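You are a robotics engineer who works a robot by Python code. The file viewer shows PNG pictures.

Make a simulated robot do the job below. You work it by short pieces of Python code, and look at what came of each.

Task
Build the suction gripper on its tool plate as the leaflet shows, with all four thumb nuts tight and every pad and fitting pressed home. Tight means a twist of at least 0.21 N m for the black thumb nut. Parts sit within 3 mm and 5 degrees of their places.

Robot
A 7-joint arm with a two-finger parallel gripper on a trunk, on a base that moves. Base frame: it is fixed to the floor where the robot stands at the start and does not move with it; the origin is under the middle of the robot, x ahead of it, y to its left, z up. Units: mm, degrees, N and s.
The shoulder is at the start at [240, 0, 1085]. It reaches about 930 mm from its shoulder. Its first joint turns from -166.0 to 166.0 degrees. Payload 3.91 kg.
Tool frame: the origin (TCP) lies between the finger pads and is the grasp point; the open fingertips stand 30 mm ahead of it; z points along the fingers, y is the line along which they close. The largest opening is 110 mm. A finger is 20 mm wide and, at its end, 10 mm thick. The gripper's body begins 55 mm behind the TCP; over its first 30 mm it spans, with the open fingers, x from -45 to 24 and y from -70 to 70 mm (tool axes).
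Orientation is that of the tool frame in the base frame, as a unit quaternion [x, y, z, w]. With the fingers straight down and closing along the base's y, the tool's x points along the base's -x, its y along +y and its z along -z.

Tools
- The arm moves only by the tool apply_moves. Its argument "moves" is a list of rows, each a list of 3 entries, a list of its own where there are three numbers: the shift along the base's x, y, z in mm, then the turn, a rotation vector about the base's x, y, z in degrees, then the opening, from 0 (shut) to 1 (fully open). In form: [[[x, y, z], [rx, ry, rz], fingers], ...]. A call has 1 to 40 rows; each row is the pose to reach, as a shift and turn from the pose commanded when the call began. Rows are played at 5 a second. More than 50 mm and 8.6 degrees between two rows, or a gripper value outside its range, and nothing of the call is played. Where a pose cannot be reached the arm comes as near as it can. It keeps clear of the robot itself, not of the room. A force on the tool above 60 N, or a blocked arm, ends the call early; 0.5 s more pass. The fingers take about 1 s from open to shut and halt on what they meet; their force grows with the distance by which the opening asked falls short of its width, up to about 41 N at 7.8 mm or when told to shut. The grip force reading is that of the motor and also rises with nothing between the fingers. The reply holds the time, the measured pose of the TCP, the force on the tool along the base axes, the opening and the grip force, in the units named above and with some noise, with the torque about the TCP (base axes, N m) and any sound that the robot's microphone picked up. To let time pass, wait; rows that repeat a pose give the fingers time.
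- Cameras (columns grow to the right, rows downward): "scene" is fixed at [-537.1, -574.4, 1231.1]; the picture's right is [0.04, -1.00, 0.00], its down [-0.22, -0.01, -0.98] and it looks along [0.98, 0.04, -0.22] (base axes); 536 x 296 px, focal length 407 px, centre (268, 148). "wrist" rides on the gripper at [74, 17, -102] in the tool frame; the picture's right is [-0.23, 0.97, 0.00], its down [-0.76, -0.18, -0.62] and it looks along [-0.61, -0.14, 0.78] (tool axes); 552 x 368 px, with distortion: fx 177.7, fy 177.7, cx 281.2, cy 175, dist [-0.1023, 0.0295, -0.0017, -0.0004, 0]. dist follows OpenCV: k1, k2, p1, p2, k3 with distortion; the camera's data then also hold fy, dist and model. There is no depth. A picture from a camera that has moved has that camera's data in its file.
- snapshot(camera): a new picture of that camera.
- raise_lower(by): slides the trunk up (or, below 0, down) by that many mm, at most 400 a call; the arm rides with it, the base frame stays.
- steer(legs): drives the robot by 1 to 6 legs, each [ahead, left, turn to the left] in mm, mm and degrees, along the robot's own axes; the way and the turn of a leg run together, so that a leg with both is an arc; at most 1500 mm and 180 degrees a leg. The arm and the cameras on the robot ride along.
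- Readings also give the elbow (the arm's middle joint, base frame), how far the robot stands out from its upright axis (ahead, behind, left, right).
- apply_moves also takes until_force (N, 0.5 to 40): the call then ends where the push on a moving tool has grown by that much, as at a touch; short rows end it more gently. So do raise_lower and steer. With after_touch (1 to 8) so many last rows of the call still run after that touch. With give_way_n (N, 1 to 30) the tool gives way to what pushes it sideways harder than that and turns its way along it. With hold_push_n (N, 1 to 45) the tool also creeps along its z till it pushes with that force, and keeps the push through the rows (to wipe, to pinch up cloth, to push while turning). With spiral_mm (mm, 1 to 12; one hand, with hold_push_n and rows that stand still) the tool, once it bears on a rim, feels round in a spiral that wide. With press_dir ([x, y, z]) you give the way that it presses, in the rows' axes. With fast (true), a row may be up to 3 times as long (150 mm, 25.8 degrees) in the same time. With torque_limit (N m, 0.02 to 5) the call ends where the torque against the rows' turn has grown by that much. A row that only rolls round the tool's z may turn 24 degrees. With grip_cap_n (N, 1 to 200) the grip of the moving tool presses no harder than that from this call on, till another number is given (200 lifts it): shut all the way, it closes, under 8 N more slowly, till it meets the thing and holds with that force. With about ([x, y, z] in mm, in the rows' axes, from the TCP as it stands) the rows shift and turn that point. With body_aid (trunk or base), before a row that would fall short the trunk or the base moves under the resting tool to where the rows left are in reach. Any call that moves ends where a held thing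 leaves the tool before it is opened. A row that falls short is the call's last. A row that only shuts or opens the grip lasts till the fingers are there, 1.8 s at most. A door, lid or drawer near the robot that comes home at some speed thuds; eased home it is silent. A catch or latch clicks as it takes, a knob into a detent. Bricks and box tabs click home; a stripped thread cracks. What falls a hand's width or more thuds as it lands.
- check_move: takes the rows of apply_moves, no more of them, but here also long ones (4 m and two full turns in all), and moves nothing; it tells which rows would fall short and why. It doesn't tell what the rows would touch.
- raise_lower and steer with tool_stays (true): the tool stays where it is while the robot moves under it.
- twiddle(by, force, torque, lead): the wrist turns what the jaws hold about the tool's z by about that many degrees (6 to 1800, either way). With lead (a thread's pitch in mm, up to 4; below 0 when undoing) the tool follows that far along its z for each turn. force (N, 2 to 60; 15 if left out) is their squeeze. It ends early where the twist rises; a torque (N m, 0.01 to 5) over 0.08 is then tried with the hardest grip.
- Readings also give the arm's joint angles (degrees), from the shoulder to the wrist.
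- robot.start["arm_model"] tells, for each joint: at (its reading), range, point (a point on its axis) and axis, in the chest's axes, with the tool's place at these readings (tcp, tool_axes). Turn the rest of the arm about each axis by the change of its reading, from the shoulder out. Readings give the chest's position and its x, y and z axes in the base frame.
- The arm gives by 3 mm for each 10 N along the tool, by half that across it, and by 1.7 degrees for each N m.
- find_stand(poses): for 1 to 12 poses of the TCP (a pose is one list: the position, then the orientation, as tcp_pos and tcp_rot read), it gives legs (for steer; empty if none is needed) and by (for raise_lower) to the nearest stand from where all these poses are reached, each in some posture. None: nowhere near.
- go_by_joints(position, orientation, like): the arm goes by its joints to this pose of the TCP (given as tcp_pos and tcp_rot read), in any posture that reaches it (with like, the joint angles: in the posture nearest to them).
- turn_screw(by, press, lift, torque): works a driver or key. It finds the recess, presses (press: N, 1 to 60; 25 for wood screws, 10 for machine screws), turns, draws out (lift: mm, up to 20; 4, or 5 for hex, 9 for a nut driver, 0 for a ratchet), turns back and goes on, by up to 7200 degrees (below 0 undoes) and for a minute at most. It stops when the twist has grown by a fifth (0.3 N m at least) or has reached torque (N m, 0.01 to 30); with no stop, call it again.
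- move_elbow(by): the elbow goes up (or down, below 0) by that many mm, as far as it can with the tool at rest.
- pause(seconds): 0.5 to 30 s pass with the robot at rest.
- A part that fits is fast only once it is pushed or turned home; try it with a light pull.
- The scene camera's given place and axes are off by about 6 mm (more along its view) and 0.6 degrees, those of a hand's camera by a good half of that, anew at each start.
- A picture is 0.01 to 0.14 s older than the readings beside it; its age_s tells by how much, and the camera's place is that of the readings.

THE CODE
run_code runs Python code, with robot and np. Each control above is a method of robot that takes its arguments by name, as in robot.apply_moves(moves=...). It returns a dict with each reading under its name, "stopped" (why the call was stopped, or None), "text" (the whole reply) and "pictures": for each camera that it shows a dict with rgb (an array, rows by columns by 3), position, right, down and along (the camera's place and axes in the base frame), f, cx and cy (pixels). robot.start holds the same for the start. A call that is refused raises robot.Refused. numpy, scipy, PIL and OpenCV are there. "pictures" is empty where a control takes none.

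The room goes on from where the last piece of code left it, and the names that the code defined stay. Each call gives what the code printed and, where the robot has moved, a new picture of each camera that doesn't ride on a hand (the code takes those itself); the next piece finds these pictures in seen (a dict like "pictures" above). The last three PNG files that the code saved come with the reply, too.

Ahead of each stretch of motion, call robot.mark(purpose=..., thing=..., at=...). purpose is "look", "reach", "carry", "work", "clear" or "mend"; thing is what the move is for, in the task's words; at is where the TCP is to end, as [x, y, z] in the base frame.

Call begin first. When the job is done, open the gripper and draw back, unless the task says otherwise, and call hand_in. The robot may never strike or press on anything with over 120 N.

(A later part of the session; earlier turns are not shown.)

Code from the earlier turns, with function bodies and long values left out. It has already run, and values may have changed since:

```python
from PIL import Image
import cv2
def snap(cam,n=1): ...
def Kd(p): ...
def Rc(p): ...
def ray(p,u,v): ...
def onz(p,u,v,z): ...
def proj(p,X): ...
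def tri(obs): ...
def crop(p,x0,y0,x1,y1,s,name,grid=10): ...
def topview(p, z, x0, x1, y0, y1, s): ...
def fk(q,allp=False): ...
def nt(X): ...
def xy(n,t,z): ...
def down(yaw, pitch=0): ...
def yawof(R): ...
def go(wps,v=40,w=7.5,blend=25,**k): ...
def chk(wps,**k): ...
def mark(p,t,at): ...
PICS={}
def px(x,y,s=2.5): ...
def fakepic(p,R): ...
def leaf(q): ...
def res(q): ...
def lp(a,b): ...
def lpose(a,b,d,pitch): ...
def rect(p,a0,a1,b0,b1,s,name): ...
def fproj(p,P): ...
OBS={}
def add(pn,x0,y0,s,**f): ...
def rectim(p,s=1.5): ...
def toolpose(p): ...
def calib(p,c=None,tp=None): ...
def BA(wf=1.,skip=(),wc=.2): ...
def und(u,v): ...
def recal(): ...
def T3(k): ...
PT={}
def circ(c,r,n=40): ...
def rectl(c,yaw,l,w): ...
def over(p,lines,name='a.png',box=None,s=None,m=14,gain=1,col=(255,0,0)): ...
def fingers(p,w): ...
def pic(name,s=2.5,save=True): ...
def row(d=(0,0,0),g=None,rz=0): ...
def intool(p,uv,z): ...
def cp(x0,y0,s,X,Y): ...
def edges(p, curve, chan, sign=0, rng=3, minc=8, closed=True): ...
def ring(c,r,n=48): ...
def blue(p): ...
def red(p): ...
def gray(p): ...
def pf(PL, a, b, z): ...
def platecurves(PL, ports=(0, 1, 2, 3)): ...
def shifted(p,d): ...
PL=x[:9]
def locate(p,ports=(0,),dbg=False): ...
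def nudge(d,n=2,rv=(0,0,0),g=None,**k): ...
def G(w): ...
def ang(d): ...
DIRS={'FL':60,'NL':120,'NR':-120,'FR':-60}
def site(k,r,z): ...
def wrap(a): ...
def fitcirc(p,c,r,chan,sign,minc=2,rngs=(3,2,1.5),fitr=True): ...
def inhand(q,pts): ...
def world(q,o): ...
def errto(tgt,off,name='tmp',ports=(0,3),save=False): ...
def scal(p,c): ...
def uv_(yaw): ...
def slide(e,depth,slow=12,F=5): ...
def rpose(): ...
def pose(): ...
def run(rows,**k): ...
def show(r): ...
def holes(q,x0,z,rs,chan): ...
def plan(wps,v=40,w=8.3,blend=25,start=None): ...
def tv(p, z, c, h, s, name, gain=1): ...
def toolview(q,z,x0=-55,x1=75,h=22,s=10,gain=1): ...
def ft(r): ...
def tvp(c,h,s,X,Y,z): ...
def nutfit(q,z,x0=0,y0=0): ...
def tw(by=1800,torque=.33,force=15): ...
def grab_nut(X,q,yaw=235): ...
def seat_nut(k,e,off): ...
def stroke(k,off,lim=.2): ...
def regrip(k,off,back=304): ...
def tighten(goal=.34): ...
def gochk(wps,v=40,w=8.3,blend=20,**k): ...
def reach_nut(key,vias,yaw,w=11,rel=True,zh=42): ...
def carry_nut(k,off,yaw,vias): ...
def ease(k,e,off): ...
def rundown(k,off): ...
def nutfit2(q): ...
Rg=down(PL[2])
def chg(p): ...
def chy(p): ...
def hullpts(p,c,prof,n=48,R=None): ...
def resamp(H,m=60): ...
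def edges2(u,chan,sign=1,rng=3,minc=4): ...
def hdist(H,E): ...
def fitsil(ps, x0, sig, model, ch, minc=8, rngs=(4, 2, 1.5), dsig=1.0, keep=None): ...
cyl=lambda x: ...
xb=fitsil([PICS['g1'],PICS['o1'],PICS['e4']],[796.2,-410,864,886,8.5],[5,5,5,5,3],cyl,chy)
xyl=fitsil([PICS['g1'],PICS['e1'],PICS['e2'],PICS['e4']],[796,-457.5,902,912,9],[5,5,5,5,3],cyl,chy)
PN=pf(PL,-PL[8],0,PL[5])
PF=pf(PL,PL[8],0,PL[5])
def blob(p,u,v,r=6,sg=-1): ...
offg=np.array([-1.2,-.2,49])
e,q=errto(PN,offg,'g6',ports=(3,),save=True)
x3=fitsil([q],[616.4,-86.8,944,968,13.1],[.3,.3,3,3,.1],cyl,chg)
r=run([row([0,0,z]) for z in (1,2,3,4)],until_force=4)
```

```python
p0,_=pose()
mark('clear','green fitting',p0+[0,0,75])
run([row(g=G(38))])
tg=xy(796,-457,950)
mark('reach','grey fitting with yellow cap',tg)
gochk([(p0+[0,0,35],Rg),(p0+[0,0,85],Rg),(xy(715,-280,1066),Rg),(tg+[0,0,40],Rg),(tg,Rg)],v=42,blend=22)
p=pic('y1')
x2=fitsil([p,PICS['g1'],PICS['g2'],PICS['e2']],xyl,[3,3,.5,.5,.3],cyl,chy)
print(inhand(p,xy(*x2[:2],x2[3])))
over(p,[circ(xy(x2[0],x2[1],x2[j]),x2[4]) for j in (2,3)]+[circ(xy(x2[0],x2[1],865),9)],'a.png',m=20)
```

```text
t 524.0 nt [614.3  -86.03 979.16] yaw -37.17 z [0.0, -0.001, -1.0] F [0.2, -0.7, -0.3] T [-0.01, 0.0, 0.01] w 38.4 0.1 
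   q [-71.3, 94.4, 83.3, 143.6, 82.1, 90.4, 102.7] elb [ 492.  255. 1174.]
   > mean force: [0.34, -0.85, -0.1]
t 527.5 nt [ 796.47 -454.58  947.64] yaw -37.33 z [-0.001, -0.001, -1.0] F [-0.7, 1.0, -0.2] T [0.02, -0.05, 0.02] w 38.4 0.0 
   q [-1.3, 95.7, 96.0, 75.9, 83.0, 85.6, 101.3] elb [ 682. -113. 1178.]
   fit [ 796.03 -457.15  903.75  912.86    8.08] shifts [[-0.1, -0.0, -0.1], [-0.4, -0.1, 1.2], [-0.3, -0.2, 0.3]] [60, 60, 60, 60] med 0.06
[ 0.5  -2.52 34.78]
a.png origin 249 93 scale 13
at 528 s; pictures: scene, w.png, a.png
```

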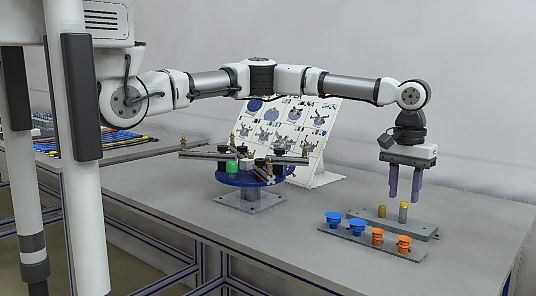

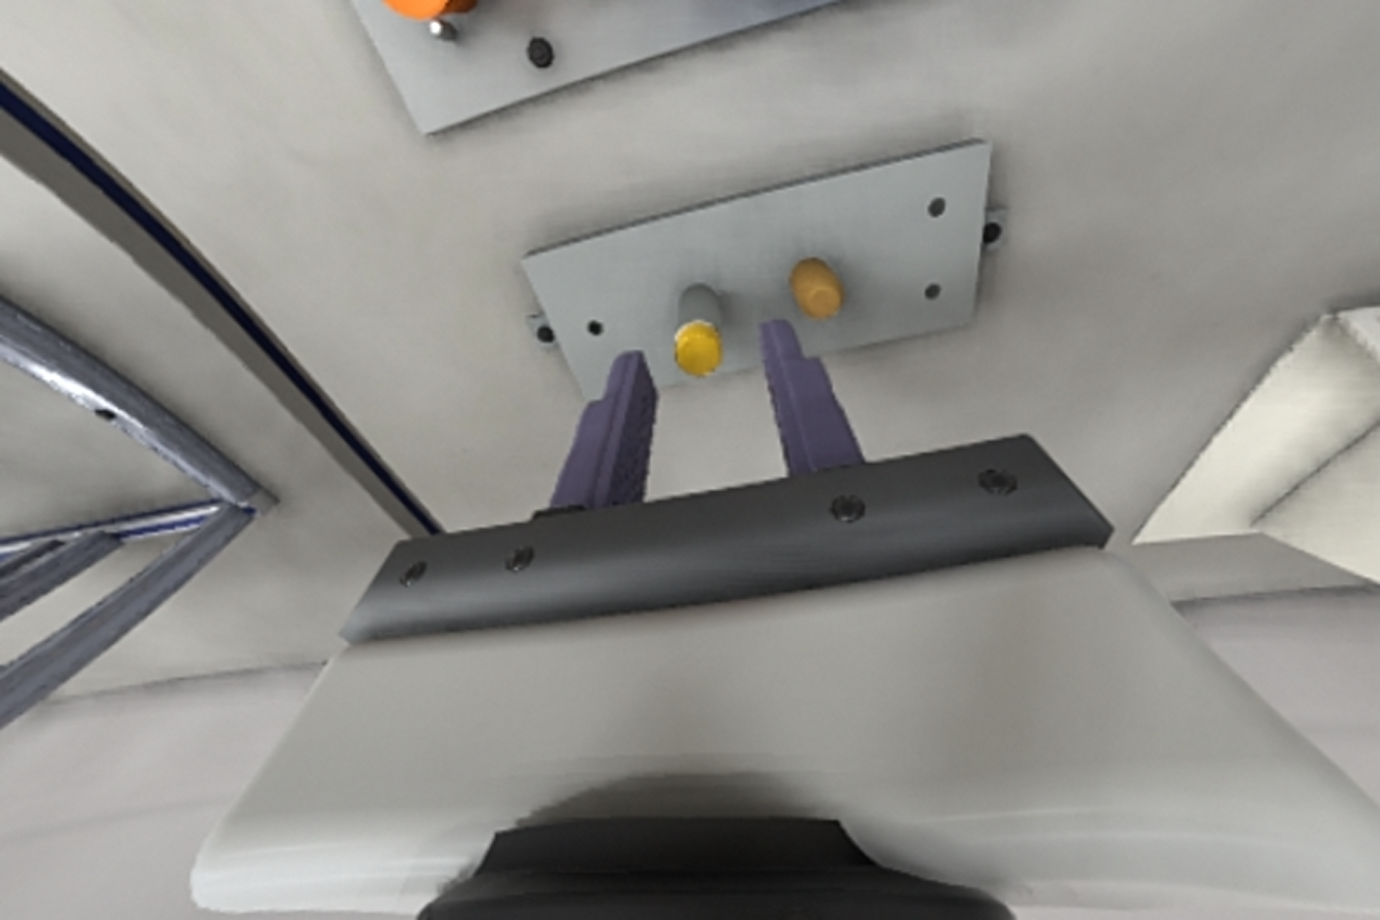

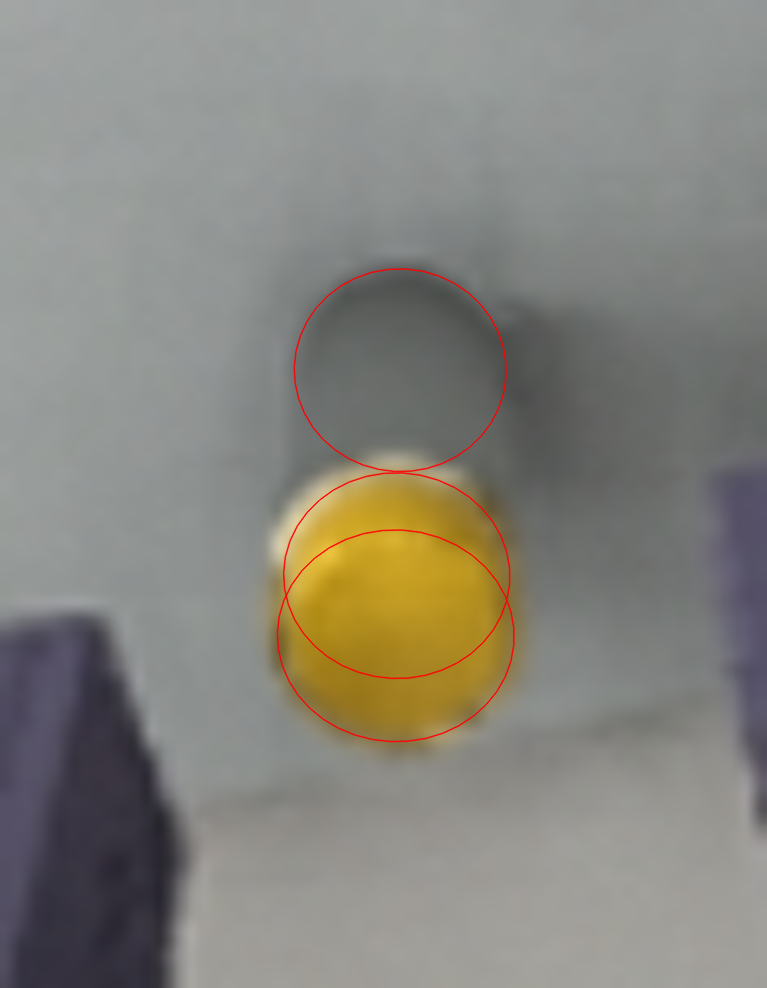

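```python
e=xy(x2[0],x2[1],903)-world(PICS['y1'],[0,-.2,0])
mark('reach','grey fitting with yellow cap',xy(x2[0],x2[1],903))
e2=e*[1,1,0]
run([row(e2*.8+[0,0,-9]),row(e2+[0,0,-26]),row(e2+[0,0,e[2]+4]),row(e)])
r=run([row(g=0)])
p=pic('y2',save=False)
x3=fitsil([p],x2,[3,3,.3,.3,.1],cyl,chy)
print(inhand(p,xy(*x3[:2],x3[3])))
over(p,[circ(xy(x3[0],x3[1],x3[j]),x3[4]) for j in (2,3)]+[circ(xy(x3[0],x3[1],865),9)],'a.png',m=20)
if 15<r['opening' if 'opening' in r else [k for k in r if 'open' in k][0]]<22 or True:
    mark('carry','grey fitting with yellow cap',PF+[0,0,39])
    r=run([row([0,0,3]),row([0,0,10]),row([0,0,22]),row([0,0,36])])
    p=pic('y3')
```

```text
t 528.6 nt [ 797.1  -458.86  904.71] yaw -37.22 z [0.001, -0.001, -1.0] F [-0.1, 0.1, -0.4] T [-0.01, -0.02, 0.0] w 38.4 0.0 
   q [-0.3, 92.4, 98.6, 74.8, 85.5, 82.4, 101.3] elb [ 683. -120. 1158.]
t 529.6 nt [ 797.93 -458.65  905.01] yaw -37.29 z [0.005, 0.001, -1.0] F [2.1, 1.2, 0.1] T [0.07, -0.1, -0.01] w 16.8 40.4 
   q [-0.2, 92.4, 98.6, 74.6, 85.5, 82.5, 101.3] elb [ 683. -120. 1158.]
   > mean force: [0.89, 0.67, 0.1]
   fit [ 796.91 -459.03  903.73  912.86    8.03] shifts  [60] med 0.12
[ 1.   -0.32 -7.86]
a.png origin 249 108 scale 11
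Traceback (most recent call last):
  File "code126", line 10, in <module>
    if 15<r['opening' if 'opening' in r else [k for k in r if 'open' in k][0]]<22 or True:
                                             ~~~~~~~~~~~~~~~~~~~~~~~~~~~~~^^^
IndexError: list index out of range
at 530 s; pictures: scene, a.png
```

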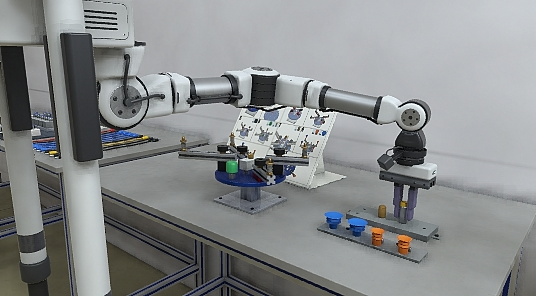

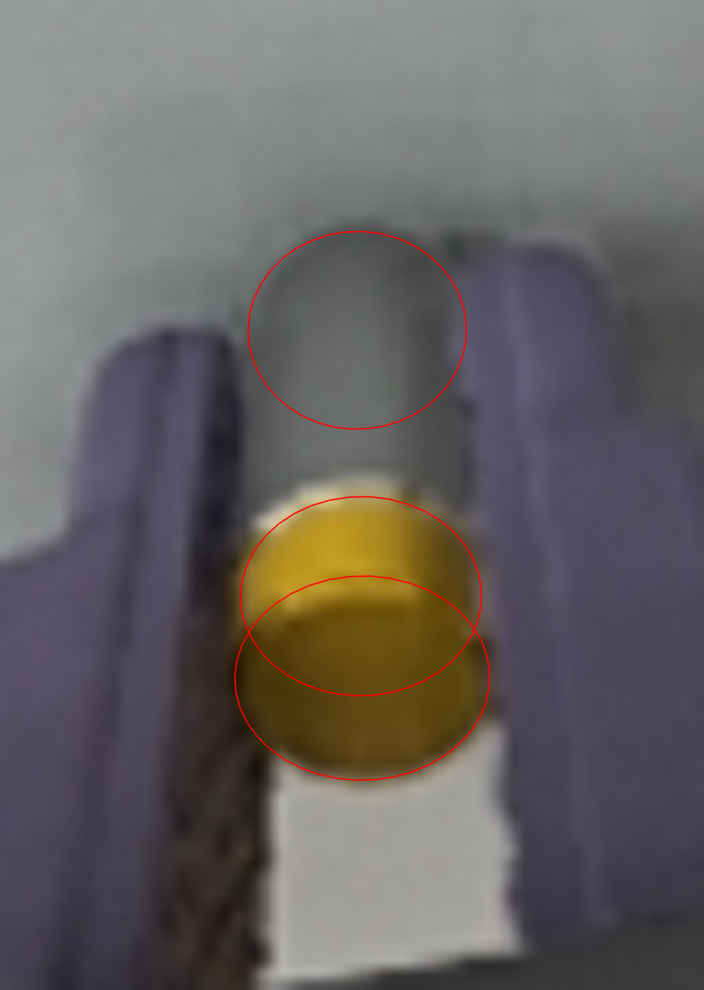

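```python
print([k for k in r])
mark('carry','grey fitting with yellow cap',PF+[0,0,40])
r=run([row([0,0,3]),row([0,0,10]),row([0,0,22]),row([0,0,36])])
p=pic('y3')
def rackmarks(n,keys):
    p=PICS[n]; out={}
    for k in keys:
        u=fproj(p,RK[k])[0]; out[k]=blob(p,*u,r=6)
    return out
RK={'h1':xy(775,-355.3,864.5),'h2':xy(810.9,-354.1,864.5),'hg':xy(797.4,-506.7,864.5),'hy':xy(796,-457,864.5),'hb':xy(794.5,-407.5,864.5)}
for n,keys in (('y1',['h1','h2','hg']),('y2',['h1','h2','hg']),('y3',['h1','h2','hg','hy'])):
    m=rackmarks(n,keys)
    for z in (863.5,865): print(n,z,{k:nt(onz(PICS[n],*uv,z))[:2].round(1).tolist() for k,uv in m.items()})
```

```text
['stopped', 'text', 'time', 'tcp_pos', 'tcp_rot', 'force', 'mean force', 'torque', 'grip_width', 'grasp_force', 'joint angles', 'elbow', "joints allow a turn about the tool's z of", 'trunk travel left (down, up)', 'robot x, y, heading', 'stands out', 'chest position', 'chest axes', 'pictures']
t 530.8 nt [ 796.92 -458.95  942.54] yaw -37.26 z [0.002, -0.001, -1.0] F [0.8, -0.2, 0.2] T [-0.05, 0.01, -0.02] w 16.8 41.3 
   q [-0.6, 95.2, 96.5, 75.1, 83.4, 85.1, 101.4] elb [ 682. -115. 1177.]
y1 863.5 {'h1': [775.5, -354.7], 'h2': [811.5, -353.8], 'hg': [797.4, -506.8]}
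y1 865 {'h1': [775.1, -355.4], 'h2': [810.8, -354.5], 'hg': [796.8, -506.3]}
y2 863.5 {'h1': [776.2, -354.5], 'h2': [812.5, -353.3], 'hg': [798.2, -507.5]}
y2 865 {'h1': [775.7, -355.4], 'h2': [811.6, -354.3], 'hg': [797.4, -506.8]}
y3 863.5 {'h1': [776.0, -354.6], 'h2': [812.3, -353.6], 'hg': [798.1, -507.8], 'hy': [796.8, -458.1]}
y3 865 {'h1': [775.6, -355.3], 'h2': [811.6, -354.3], 'hg': [797.5, -507.3], 'hy': [796.2, -458.0]}
at 531 s; pictures: scene, w.png
```

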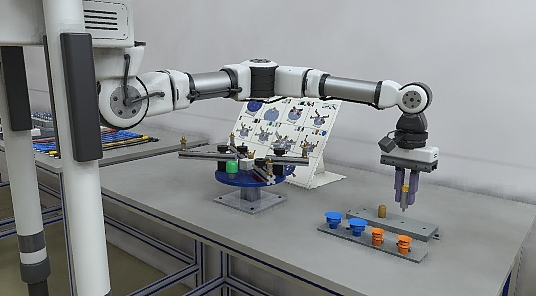

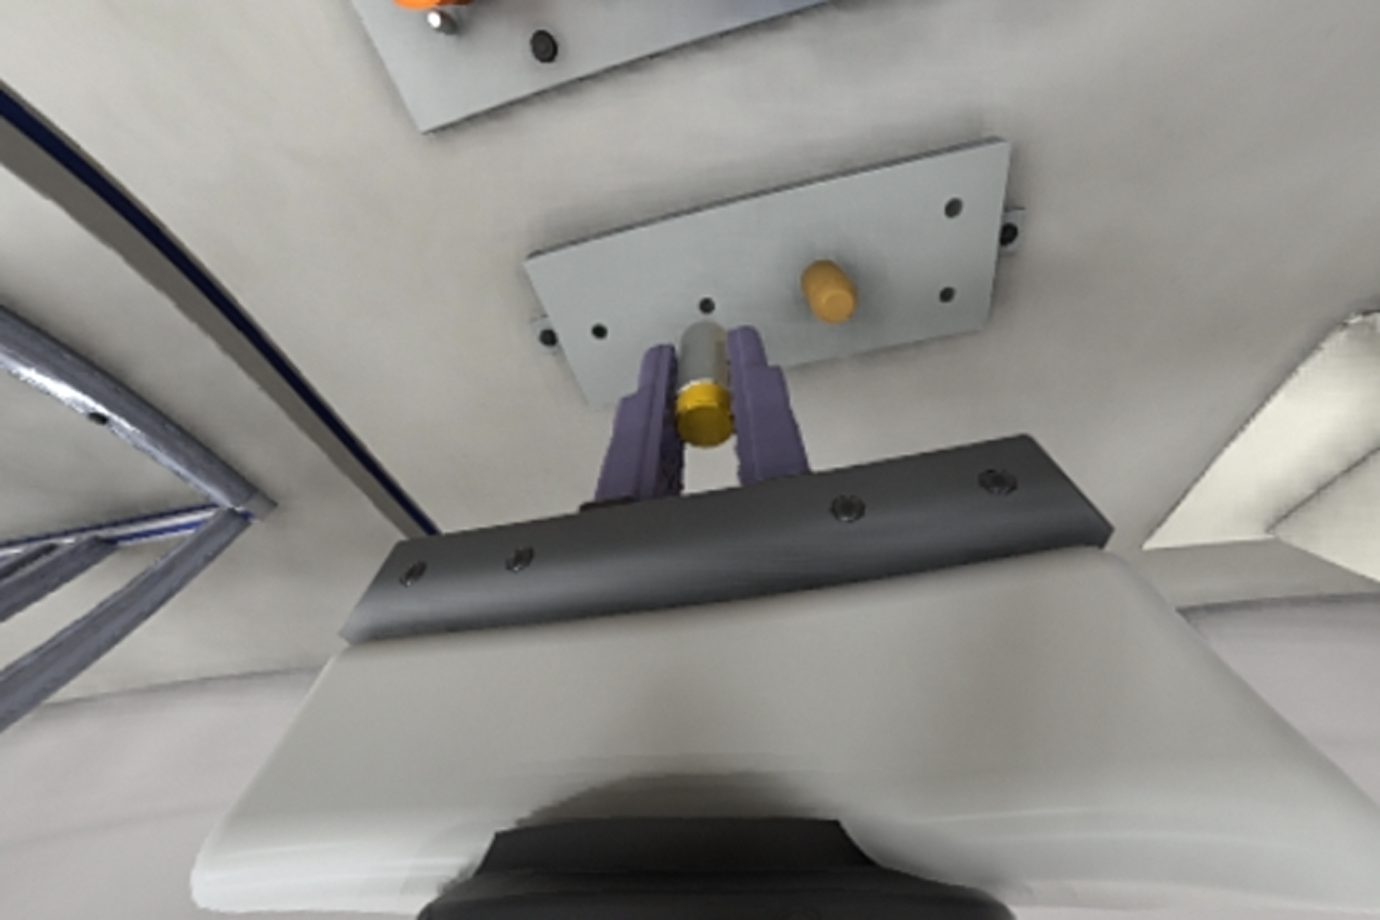

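```python
B0={'NR':xy(620,-208,1008),'FR':xy(760,-204,1022),'FL':xy(775,78,1008),'NL':xy(590,73,1022)}
names=list(PICS.keys()); first={'FR':'a6','NR':'b6','FL':'n4','NL':'n4'}
for k,X in B0.items():
    out=[]
    for n in names[names.index(first[k]):]:
        p=PICS[n]; u=fproj(p,X)[0]; d=X-p['position']
        if 15<u[0]<537 and 15<u[1]<240-u[0]*.17 and d@p['along']>0.45*np.linalg.norm(d): out.append((n,int(np.linalg.norm(d)),u.round().astype(int).tolist()))
    print(k,out)
```

```text
NR [('b6', 98, [261, 100]), ('b7', 98, [261, 100]), ('b8', 82, [255, 110]), ('n6', 265, [74, 214]), ('n7', 265, [72, 219]), ('tmp', 173, [445, 146]), ('nutFR', 148, [449, 25]), ('g4', 181, [139, 203])]
FR [('a6', 98, [262, 101]), ('a7', 97, [260, 104]), ('a8', 82, [258, 115]), ('tmp', 95, [261, 66]), ('nutNR', 167, [455, 146]), ('nutFR', 117, [205, 105]), ('fr', 129, [185, 158])]
FL [('n6', 154, [444, 132]), ('n7', 152, [446, 133])]
NL [('nutNL', 138, [130, 49])]
at 531 s; pictures: none, as the robot has not moved
```

```python
def sheet(items,name='a.png',h=34,s=5,cols=4,lines=None,gain=1.2):
    tiles=[]; org={}
    for n,X in items:
        p=PICS[n] if isinstance(n,str) else n; u=fproj(p,X)[0]; x0=int(np.clip(u[0]-h,0,552-2*h)); y0=int(np.clip(u[1]-h,0,368-2*h))
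        im=p['rgb'][y0:y0+2*h,x0:x0+2*h]; im=(255*(im/255.)**(1/gain)).astype('u1'); im=cv2.resize(im,None,fx=s,fy=s,interpolation=cv2.INTER_CUBIC).copy()
        if lines:
            for l in lines(n,X):
                q=((fproj(p,l)-[x0,y0]+.5)*s-.5); cv2.polylines(im,[(q*16).round().astype(np.int32)],False,(255,0,0),1,cv2.LINE_AA,4)
        cv2.putText(im,str(n) if isinstance(n,str) else '',(4,16),0,.55,(255,0,0),1); i=len(tiles); org[i]=(n,x0-(i%cols)*2*h,y0-(i//cols)*2*h,s); tiles.append(im)
    while len(tiles)%cols: tiles.append(tiles[0]*0)
    Image.fromarray(np.vstack([np.hstack(tiles[i:i+cols]) for i in range(0,len(tiles),cols)])).save(name); return org
it=[(n,B0['NR']-[0,0,8]) for n in ('b7','tmp','nutFR','g4','g6')]+[(n,B0['FR']-[0,0,8]) for n in ('a7','tmp','nutNR','nutFR','fr')]+[('n6',B0['FL']-[0,0,8]),('nutNL',B0['NL']-[0,0,8])]
org=sheet(it)
```

```text
at 531 s; pictures: a.png
```

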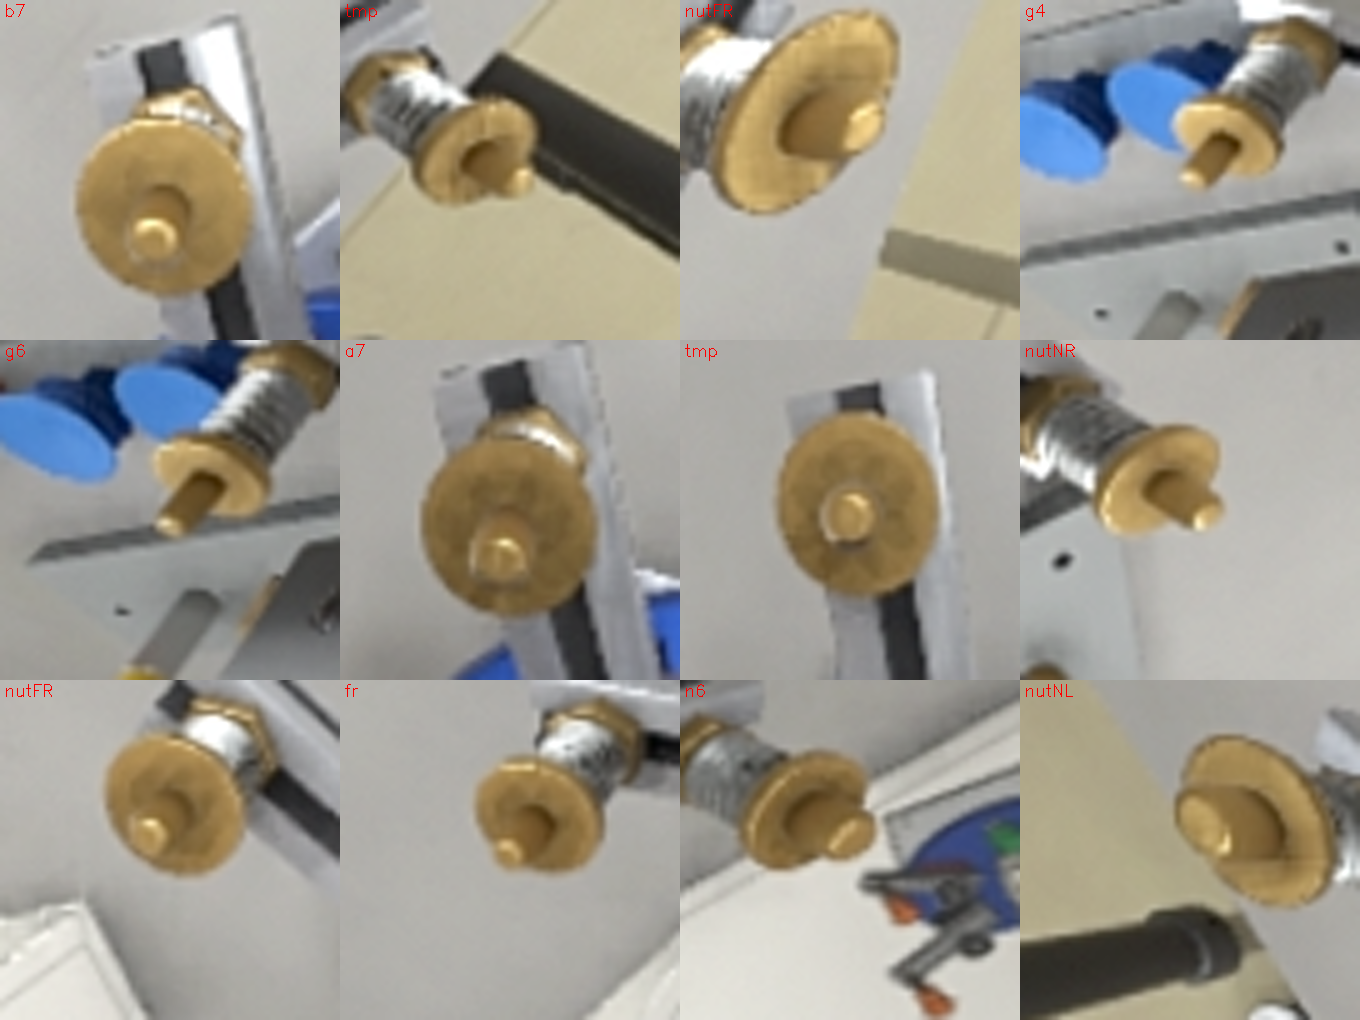

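```python
def sadd(org,h=34,cols=4,**f):
    for k,pts in f.items():
        for X,Y in pts:
            s=org[0][3]; i=int(Y//(2*h*s))*cols+int(X//(2*h*s)); n,x0,y0,s=org[i]; add(n,x0,y0,s,**{k:(X,Y)})
PICS['tmpFR']=PICS['tmp']
org={i:(('tmpFR' if v[0]=='tmp' else v[0]),)+v[1:] for i,v in org.items()}
sadd(org,tNR=[(518,181),(862,127),(1194,177),(170,523)],tFR=[(849,515),(1205,515),(148,835),(509,852)],dNR=[(481,155),(812,116),(1227,142),(210,482)],dFR=[(858,505),(1163,484),(174,806),(539,818)],tFL=[(850,835)],dFL=[(810,811)],tNL=[(1204,822)],dNL=[(1251,822)])
for k in ('tNR','dNR','tFR','dFR'):
    X,e=T3(k); PT[k]=X; d=nt(X)-nt(pf(PL,0,0,0)); print(k,nt(X).round(1),e,'r %.1f ang %.1f'%(np.hypot(*d[:2]),np.degrees(np.arctan2(d[1],d[0]))-1.55))
for k,z in (('tFL',PT['tNR'][2]),('dFL',PT['dNR'][2]),('tNL',PT['tFR'][2]),('dNL',PT['dFR'][2])):
    (n,uv),=OBS[k].items(); X=onz(PICS[n],*uv,z); PT[k]=X; d=nt(X)-nt(pf(PL,0,0,0)); print(k,nt(X).round(1),'r %.1f ang %.1f'%(np.hypot(*d[:2]),np.degrees(np.arctan2(d[1],d[0]))-1.55))
print(DIRS)
```

```text
tNR [ 619.8 -207.5 1001.1] [ 0.   0.4 -0.  -0.2 -0.7  0.7  0.8 -0.6] r 139.6 ang -120.1
dNR [ 619.9 -207.5  992.1] [-0.2  0.2 -0.7  0.3 -1.4  0.5 -0.4 -0.8] r 139.5 ang -120.1
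tFR [ 760.8 -205.  1014. ] [-0.3 -3.3 -0.7 -0.1  2.8  3.2 -0.5  0.1] r 141.2 ang -59.8
dFR [ 760.7 -204.8 1004.4] [-0.4 -2.6 -1.6  0.1  1.7  2.9 -0.9  0.1] r 141.0 ang -59.8
tFL [ 770.    77.8 1001.1] r 182.9 ang 61.3
dFL [770.4  78.1 992.1] r 183.3 ang 61.2
tNL [ 593.5   75.1 1014. ] r 185.1 ang 118.6
dNL [ 593.1   75.2 1004.4] r 185.4 ang 118.7
{'FL': 60, 'NL': 120, 'NR': -120, 'FR': -60}
at 531 s; pictures: none, as the robot has not moved
```

```python
offy=np.array([1.3,.1,53])
tg=PF+[0,0,8]-Rg.apply(offy)
p0,_=pose()
gochk([(p0+[0,0,40],Rg),(xy(780,-290,1088),Rg),(tg*[1,1,0]+[0,0,1088],Rg),(tg+[0,0,25],Rg),(tg,Rg)],v=42,blend=22)
e,q=errto(PF,offy,'y4',ports=(3,),save=True)
PC=pf(PL,0,0,50.2)
over(q,[circ(PF,8),circ(PF,3.2),circ(world(q,[1.3,0,40]),8.7),circ(world(q,[1.,-.3,-7.86]),8),circ(PC,8),circ(pf(PL,0,0,0),94.12,120)],'a.png',box=(200,20,370,190))
```

```text
t 534.3 nt [ 758.36  -82.6  1001.23] yaw -36.74 z [0.0, 0.007, -1.0] F [0.1, -0.1, -0.2] T [-0.01, 0.04, 0.01] w 16.8 41.0 
   q [-59.6, 97.7, 85.1, 116.8, 80.9, 91.2, 117.3] elb [ 554.  212. 1198.]
   locate [-0.69 -1.2   0.18] n 79 med 0.09
   err [ 0.54  0.45 -7.38]
a.png origin 200 20 scale 5
at 534 s; pictures: scene, w.png, a.png
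```

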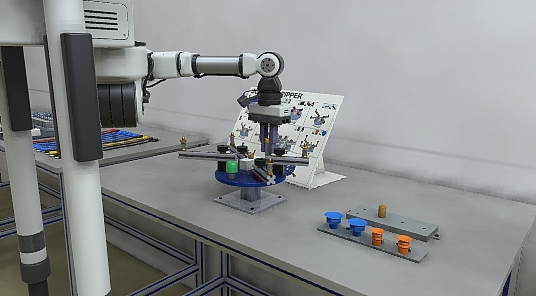

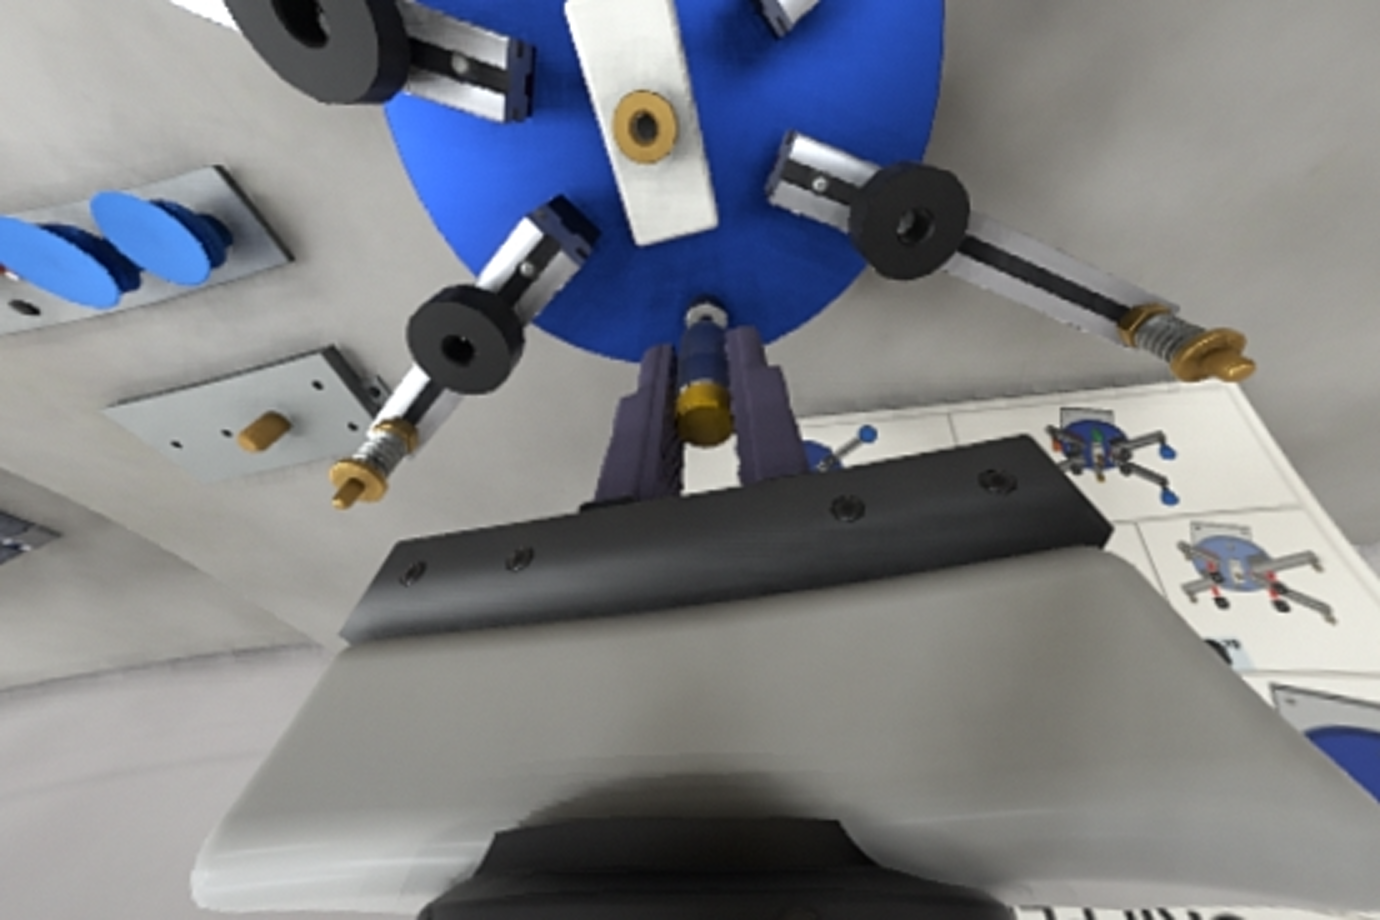

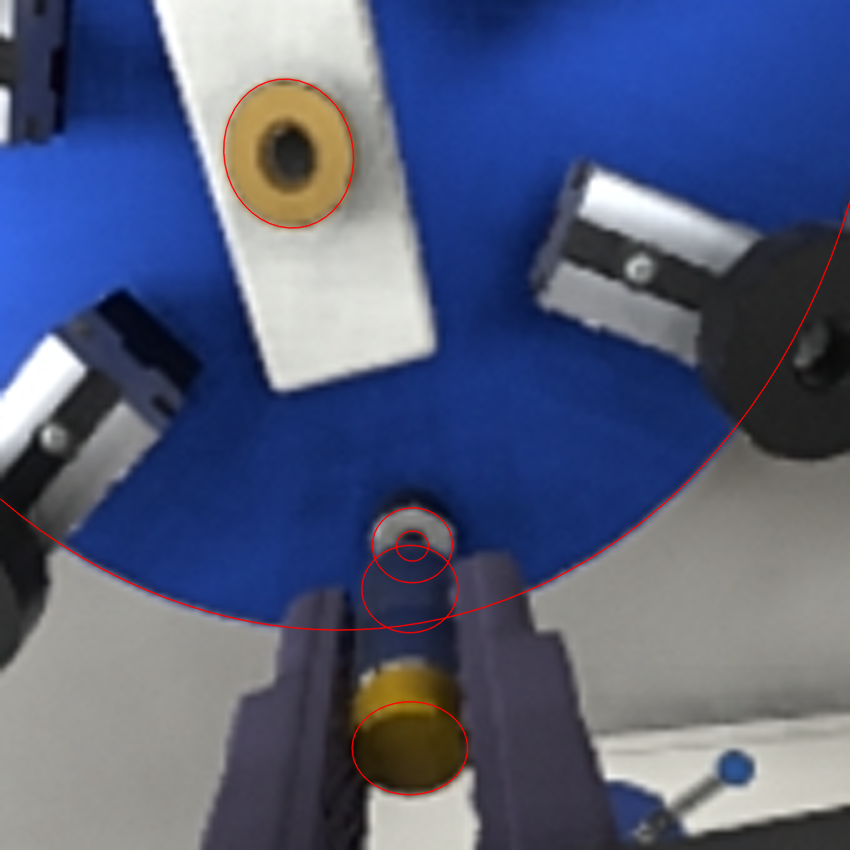

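```python
mark('work','grey fitting with yellow cap',PF+[0,0,41])
e=xy(.45,.6,0)
r=run([row(e+[0,0,-z]) for z in (1,3,5,7,9,11.5,14,16.5,19,21,23)],until_force=4); ft(r)
e,q=errto(PF,offy,'y5',ports=(),save=False)
if e[2]>6:
    r=run([row([0,0,-z]) for z in (1.5,3,4.5,6,7.5,9,10.5)],until_force=18); ft(r)
    e,q=errto(PF,offy,'y6',ports=(),save=True)
```

```text
t 536.8 nt [758.22 -82.81 982.89] yaw -36.77 z [0.001, 0.001, -1.0] F [0.7, 0.4, -1.5] T [-0.12, -0.01, -0.02] w 16.7 40.9 
   q [-59.9, 96.3, 87.1, 117.4, 83.1, 89.7, 117.1] elb [ 551.  215. 1186.]
   > heard: snap
   > stopped in row 10: the force on the tool changed by as much as was asked; the commanded pose now lies on the row's line, as far along as the tool got
   tool F [-0.32  0.74  1.5 ] T [0.09, -0.08, 0.02]
   locate [-0.38 -0.29 -0.5 ] n 65 med 0.06
   err [ 0.15 -0.06 11.65]
t 538.9 nt [758.23 -82.81 982.84] yaw -36.77 z [0.001, 0.002, -1.0] F [-0.1, 1.2, 3.0] T [-0.1, -0.04, 0.04] w 16.7 40.9 
   q [-59.8, 96.4, 87.2, 117.3, 83.1, 89.7, 117.2] elb [ 551.  215. 1186.]
   > stopped in row 7: the force on the tool changed by as much as was asked; the commanded pose now lies on the row's line, as far along as the tool got
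   tool F [ 0.8   0.91 -3.  ] T [0.056, -0.092, -0.04]
   locate [-0.39 -0.29 -0.4 ] n 65 med 0.06
   err [ 0.19 -0.11 11.6 ]
at 539 s; pictures: scene, w.png
```

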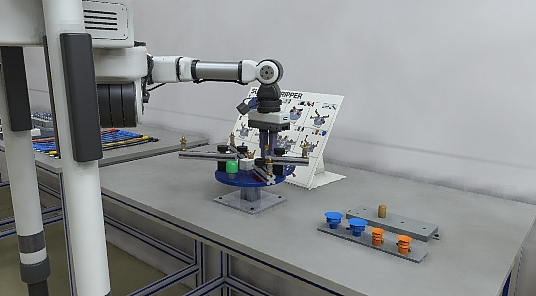

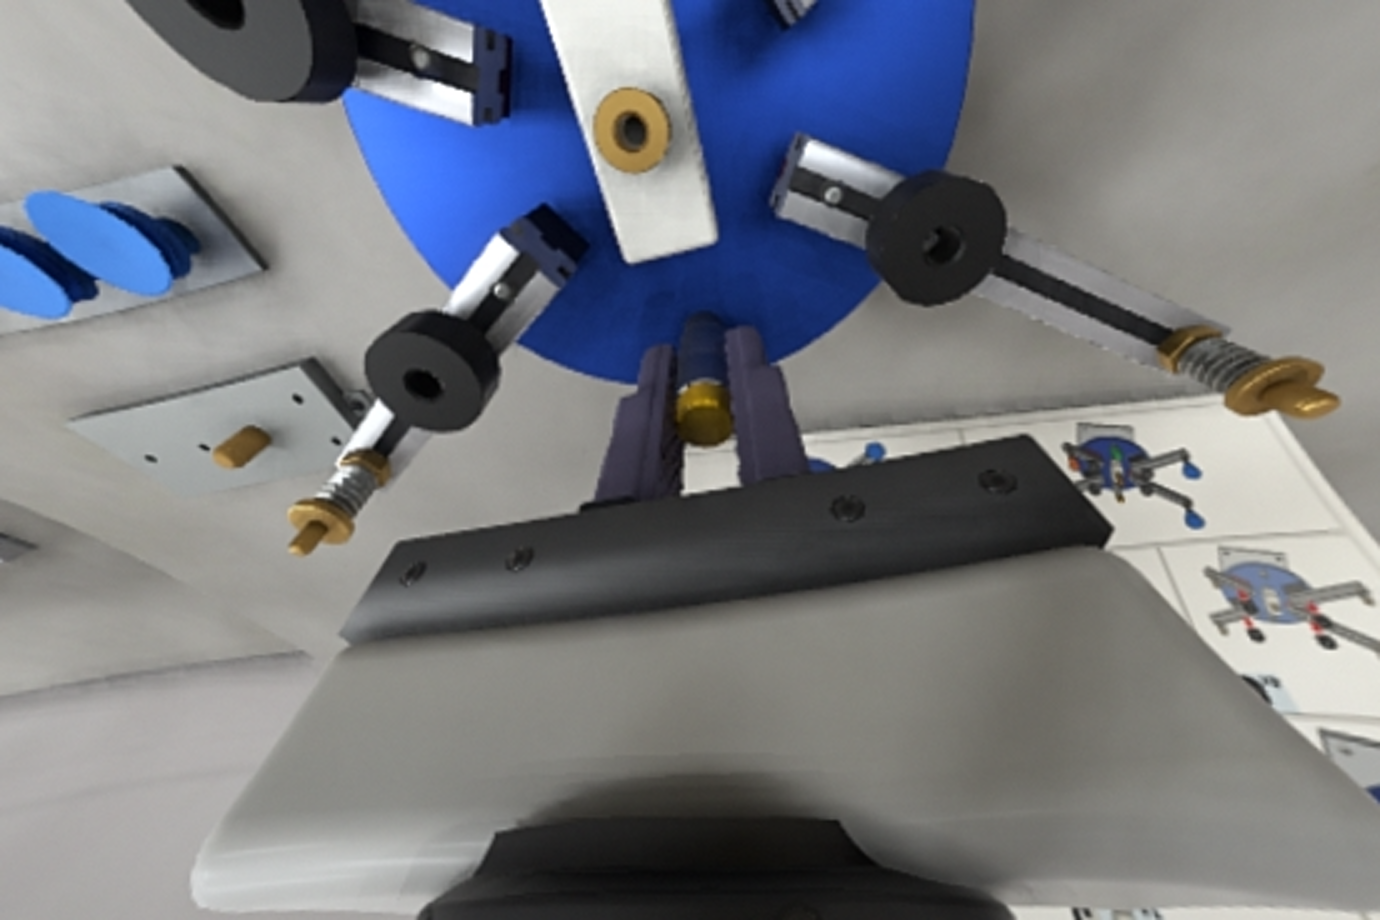

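```python
z0=rpose()[0][2]
r=run([row([0,0,z]) for z in (1.2,2.4,3.6,4.8,6)],until_force=6); ft(r)
assert r['stopped'] and rpose()[0][2]-z0<1.5
p0,_=pose()
mark('clear','grey fitting with yellow cap',p0+[0,0,75])
run([row(g=G(36))])
tg=xy(795,-408,928)
mark('reach','brass silencer',tg)
gochk([(p0+[0,0,45],Rg),(p0+[0,0,85],Rg),(xy(782,-280,1066),Rg),(tg+[0,0,45],Rg),(tg,Rg)],v=42,blend=20)
p=pic('k1')
x2=fitsil([p,PICS['g2'],PICS['y2'],PICS['y3'],PICS['y6']],xb,[3,3,2,2,1],cyl,chy)
print(inhand(p,xy(*x2[:2],x2[3])))
m=rackmarks('k1',['h1','h2','hg','hy']); print({k:nt(onz(p,*uv,864.5))[:2].round(1).tolist() for k,uv in m.items()})
over(p,[circ(xy(x2[0],x2[1],x2[j]),x2[4]) for j in (2,3)],'a.png',m=20)
```

```text
t 540.3 nt [758.87 -81.62 983.55] yaw -36.69 z [-0.0, 0.001, -1.0] F [-0.3, 0.9, -2.8] T [-0.15, -0.02, 0.02] w 16.7 41.0 
   q [-59.8, 96.4, 87.2, 117.3, 83.0, 89.7, 117.1] elb [ 553.  216. 1189.]
   > stopped in row 5: the force on the tool changed by as much as was asked; the commanded pose now lies on the row's line, as far along as the tool got
   tool F [0.78 0.54 2.8 ] T [0.108, -0.106, -0.02]
t 541.0 nt [758.99 -81.78 983.75] yaw -36.70 z [-0.0, 0.001, -1.0] F [0.3, 0.1, 0.2] T [0.01, 0.0, -0.02] w 35.5 0.0 
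   q [-59.7, 96.4, 87.2, 117.3, 83.0, 89.7, 117.1] elb [ 551.  214. 1188.]
   > mean force: [-0.08, 0.42, -0.64]
t 544.2 nt [ 794.03 -409.23  927.86] yaw -37.27 z [-0.0, 0.004, -1.0] F [0.0, -0.3, 0.9] T [-0.01, 0.01, -0.01] w 35.5 0.0 
   q [-8.6, 94.6, 96.7, 84.1, 84.6, 84.1, 100.4] elb [ 685.  -65. 1169.]
   fit [ 794.13 -408.77  864.47  888.1     8.52] shifts [[-0.4, -0.4, 2.4], [0.8, 0.2, 1.0], [1.1, 0.2, -0.2], [1.4, 0.4, 0.4]] [60, 60, 60, 60, 60] med 0.11
[-0.21  0.34 39.76]
{'h1': [774.8, -355.9], 'h2': [810.7, -354.9], 'hg': [796.5, -507.0], 'hy': [795.3, -458.0]}
a.png origin 252 100 scale 14
at 544 s; pictures: scene, w.png, a.png
```

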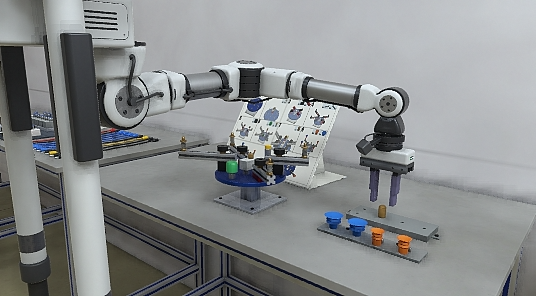

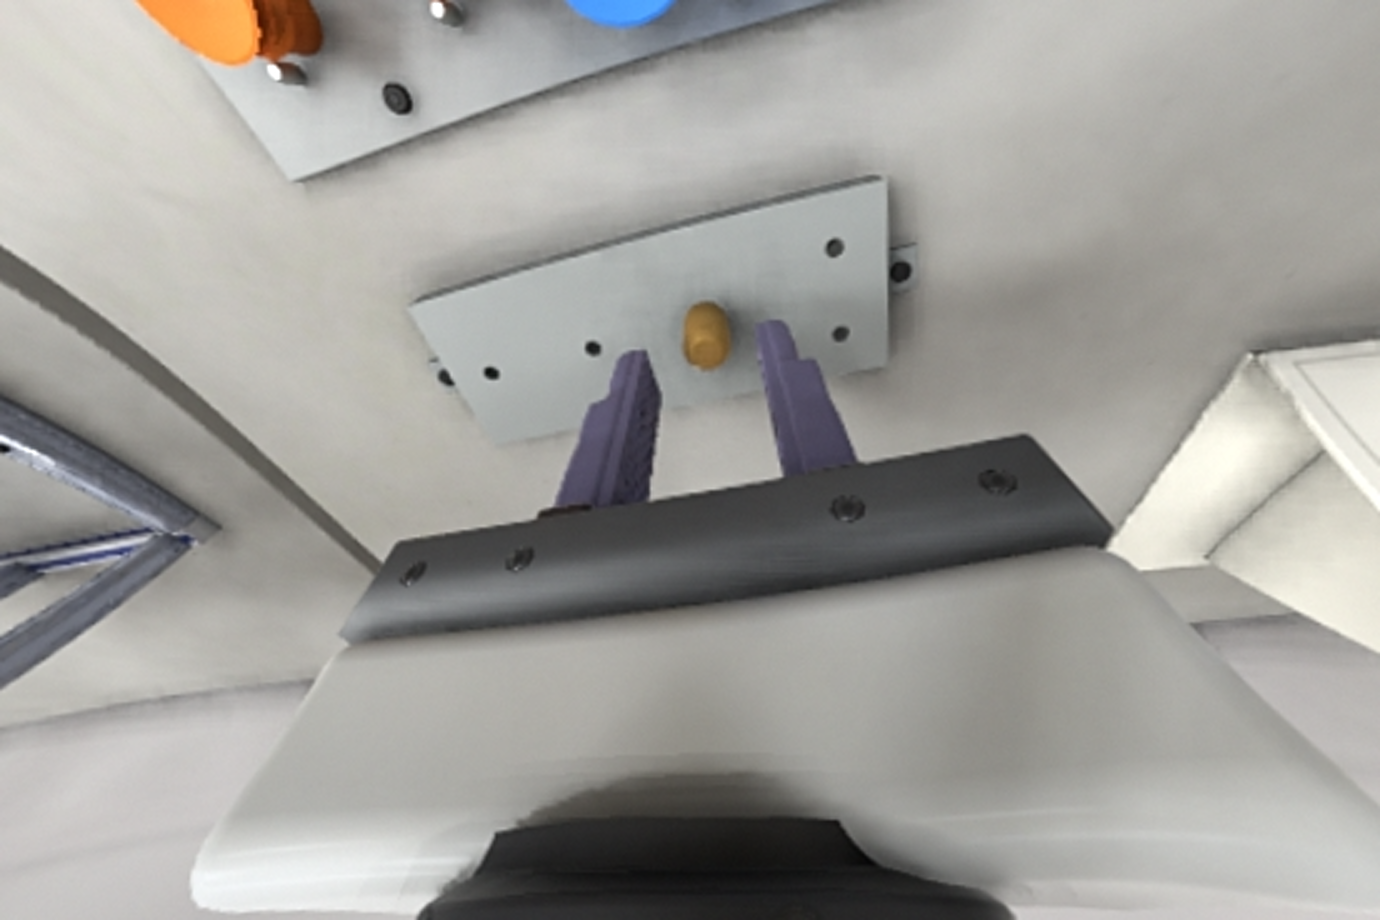

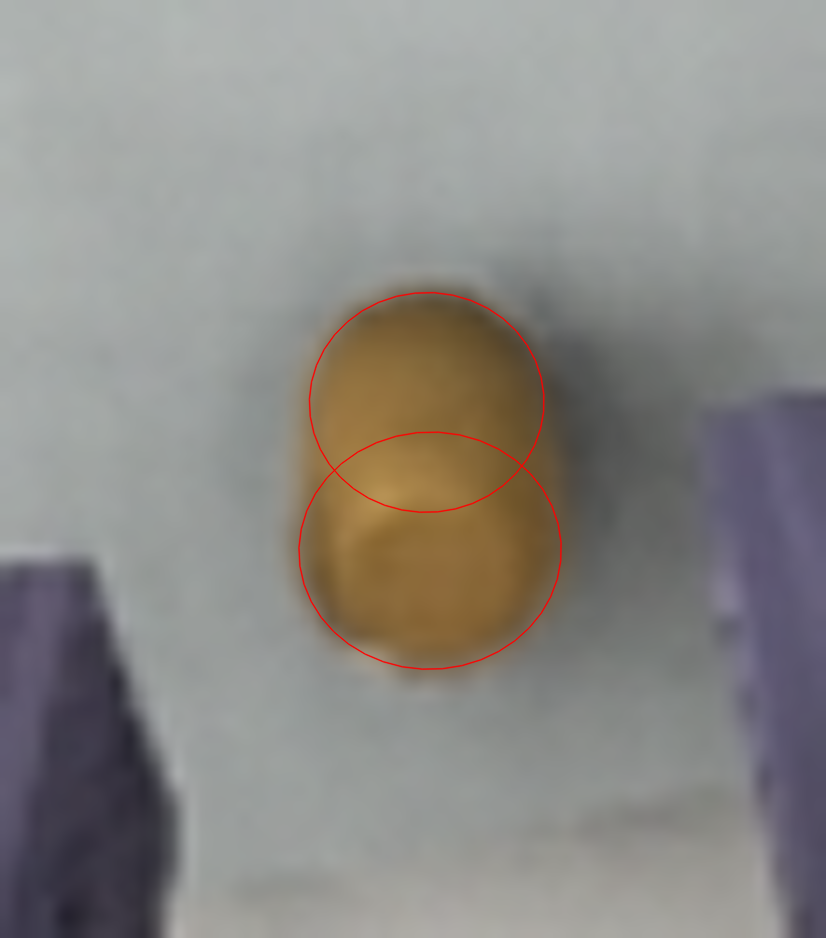

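```python
e=xy(794.1,-408.8,899)-world(PICS['k1'],[0,-.2,0])
mark('reach','brass silencer',xy(794.1,-408.8,899))
e2=e*[1,1,0]
run([row(e2*.8+[0,0,-7]),row(e2+[0,0,-18]),row(e2+[0,0,e[2]+3]),row(e)])
r=run([row(g=0)])
p=pic('k2',save=False)
x3=fitsil([p],x2,[3,3,.3,.3,.1],cyl,chy)
print(inhand(p,xy(*x3[:2],x3[3])))
over(p,[circ(xy(x3[0],x3[1],x3[j]),x3[4]) for j in (2,3)],'a.png',m=20)
assert 14<r['grip_width']<20
mark('carry','brass silencer',PC+[0,0,35])
r=run([row([0,0,3]),row([0,0,10]),row([0,0,22]),row([0,0,36])])
p=pic('k3')
for n,keys in (('k2',['h1','h2','hg','hy']),('k3',['h1','h2','hg','hy','hb'])):
    m=rackmarks(n,keys)
    for z in (863.5,865): print(n,z,{k:nt(onz(PICS[n],*uv,z))[:2].round(1).tolist() for k,uv in m.items()})
```

```text
t 545.3 nt [ 793.73 -408.96  897.91] yaw -37.19 z [-0.001, 0.006, -1.0] F [0.0, 0.3, 0.0] T [0.0, -0.01, -0.01] w 35.5 0.1 
   q [-8.2, 92.3, 98.7, 83.6, 86.6, 81.9, 100.3] elb [ 689.  -66. 1154.]
t 546.1 nt [ 793.77 -408.51  897.89] yaw -37.17 z [0.0, 0.007, -1.0] F [1.0, 1.6, 0.6] T [0.03, -0.04, 0.01] w 16.2 41.0 
   q [-8.2, 92.4, 98.7, 83.6, 86.6, 81.9, 100.3] elb [ 689.  -66. 1154.]
   > mean force: [0.4, 0.62, 0.27]
   fit [ 794.44 -408.92  864.23  888.3     8.2 ] shifts  [60] med 0.25
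[-0.7  -0.48  9.58]
a.png origin 251 114 scale 13
t 547.3 nt [ 792.16 -408.89  935.4 ] yaw -37.27 z [0.0, 0.005, -1.0] F [0.4, -0.2, 0.0] T [0.01, 0.0, 0.02] w 16.2 41.0 
   q [-8.7, 95.1, 96.3, 84.3, 84.2, 84.4, 100.2] elb [ 683.  -66. 1173.]
k2 863.5 {'h1': [775.1, -354.2], 'h2': [811.0, -353.3], 'hg': [797.1, -506.2], 'hy': [795.8, -457.0]}
k2 865 {'h1': [774.5, -354.6], 'h2': [810.1, -353.7], 'hg': [796.3, -505.0], 'hy': [795.0, -456.3]}
k3 863.5 {'h1': [774.9, -354.0], 'h2': [811.0, -353.3], 'hg': [796.8, -506.8], 'hy': [795.5, -457.2], 'hb': [794.2, -407.9]}
k3 865 {'h1': [774.4, -354.4], 'h2': [810.2, -353.6], 'hg': [796.2, -505.8], 'hy': [794.9, -456.7], 'hb': [793.6, -407.7]}
at 547 s; pictures: scene, a.png, w.png
```

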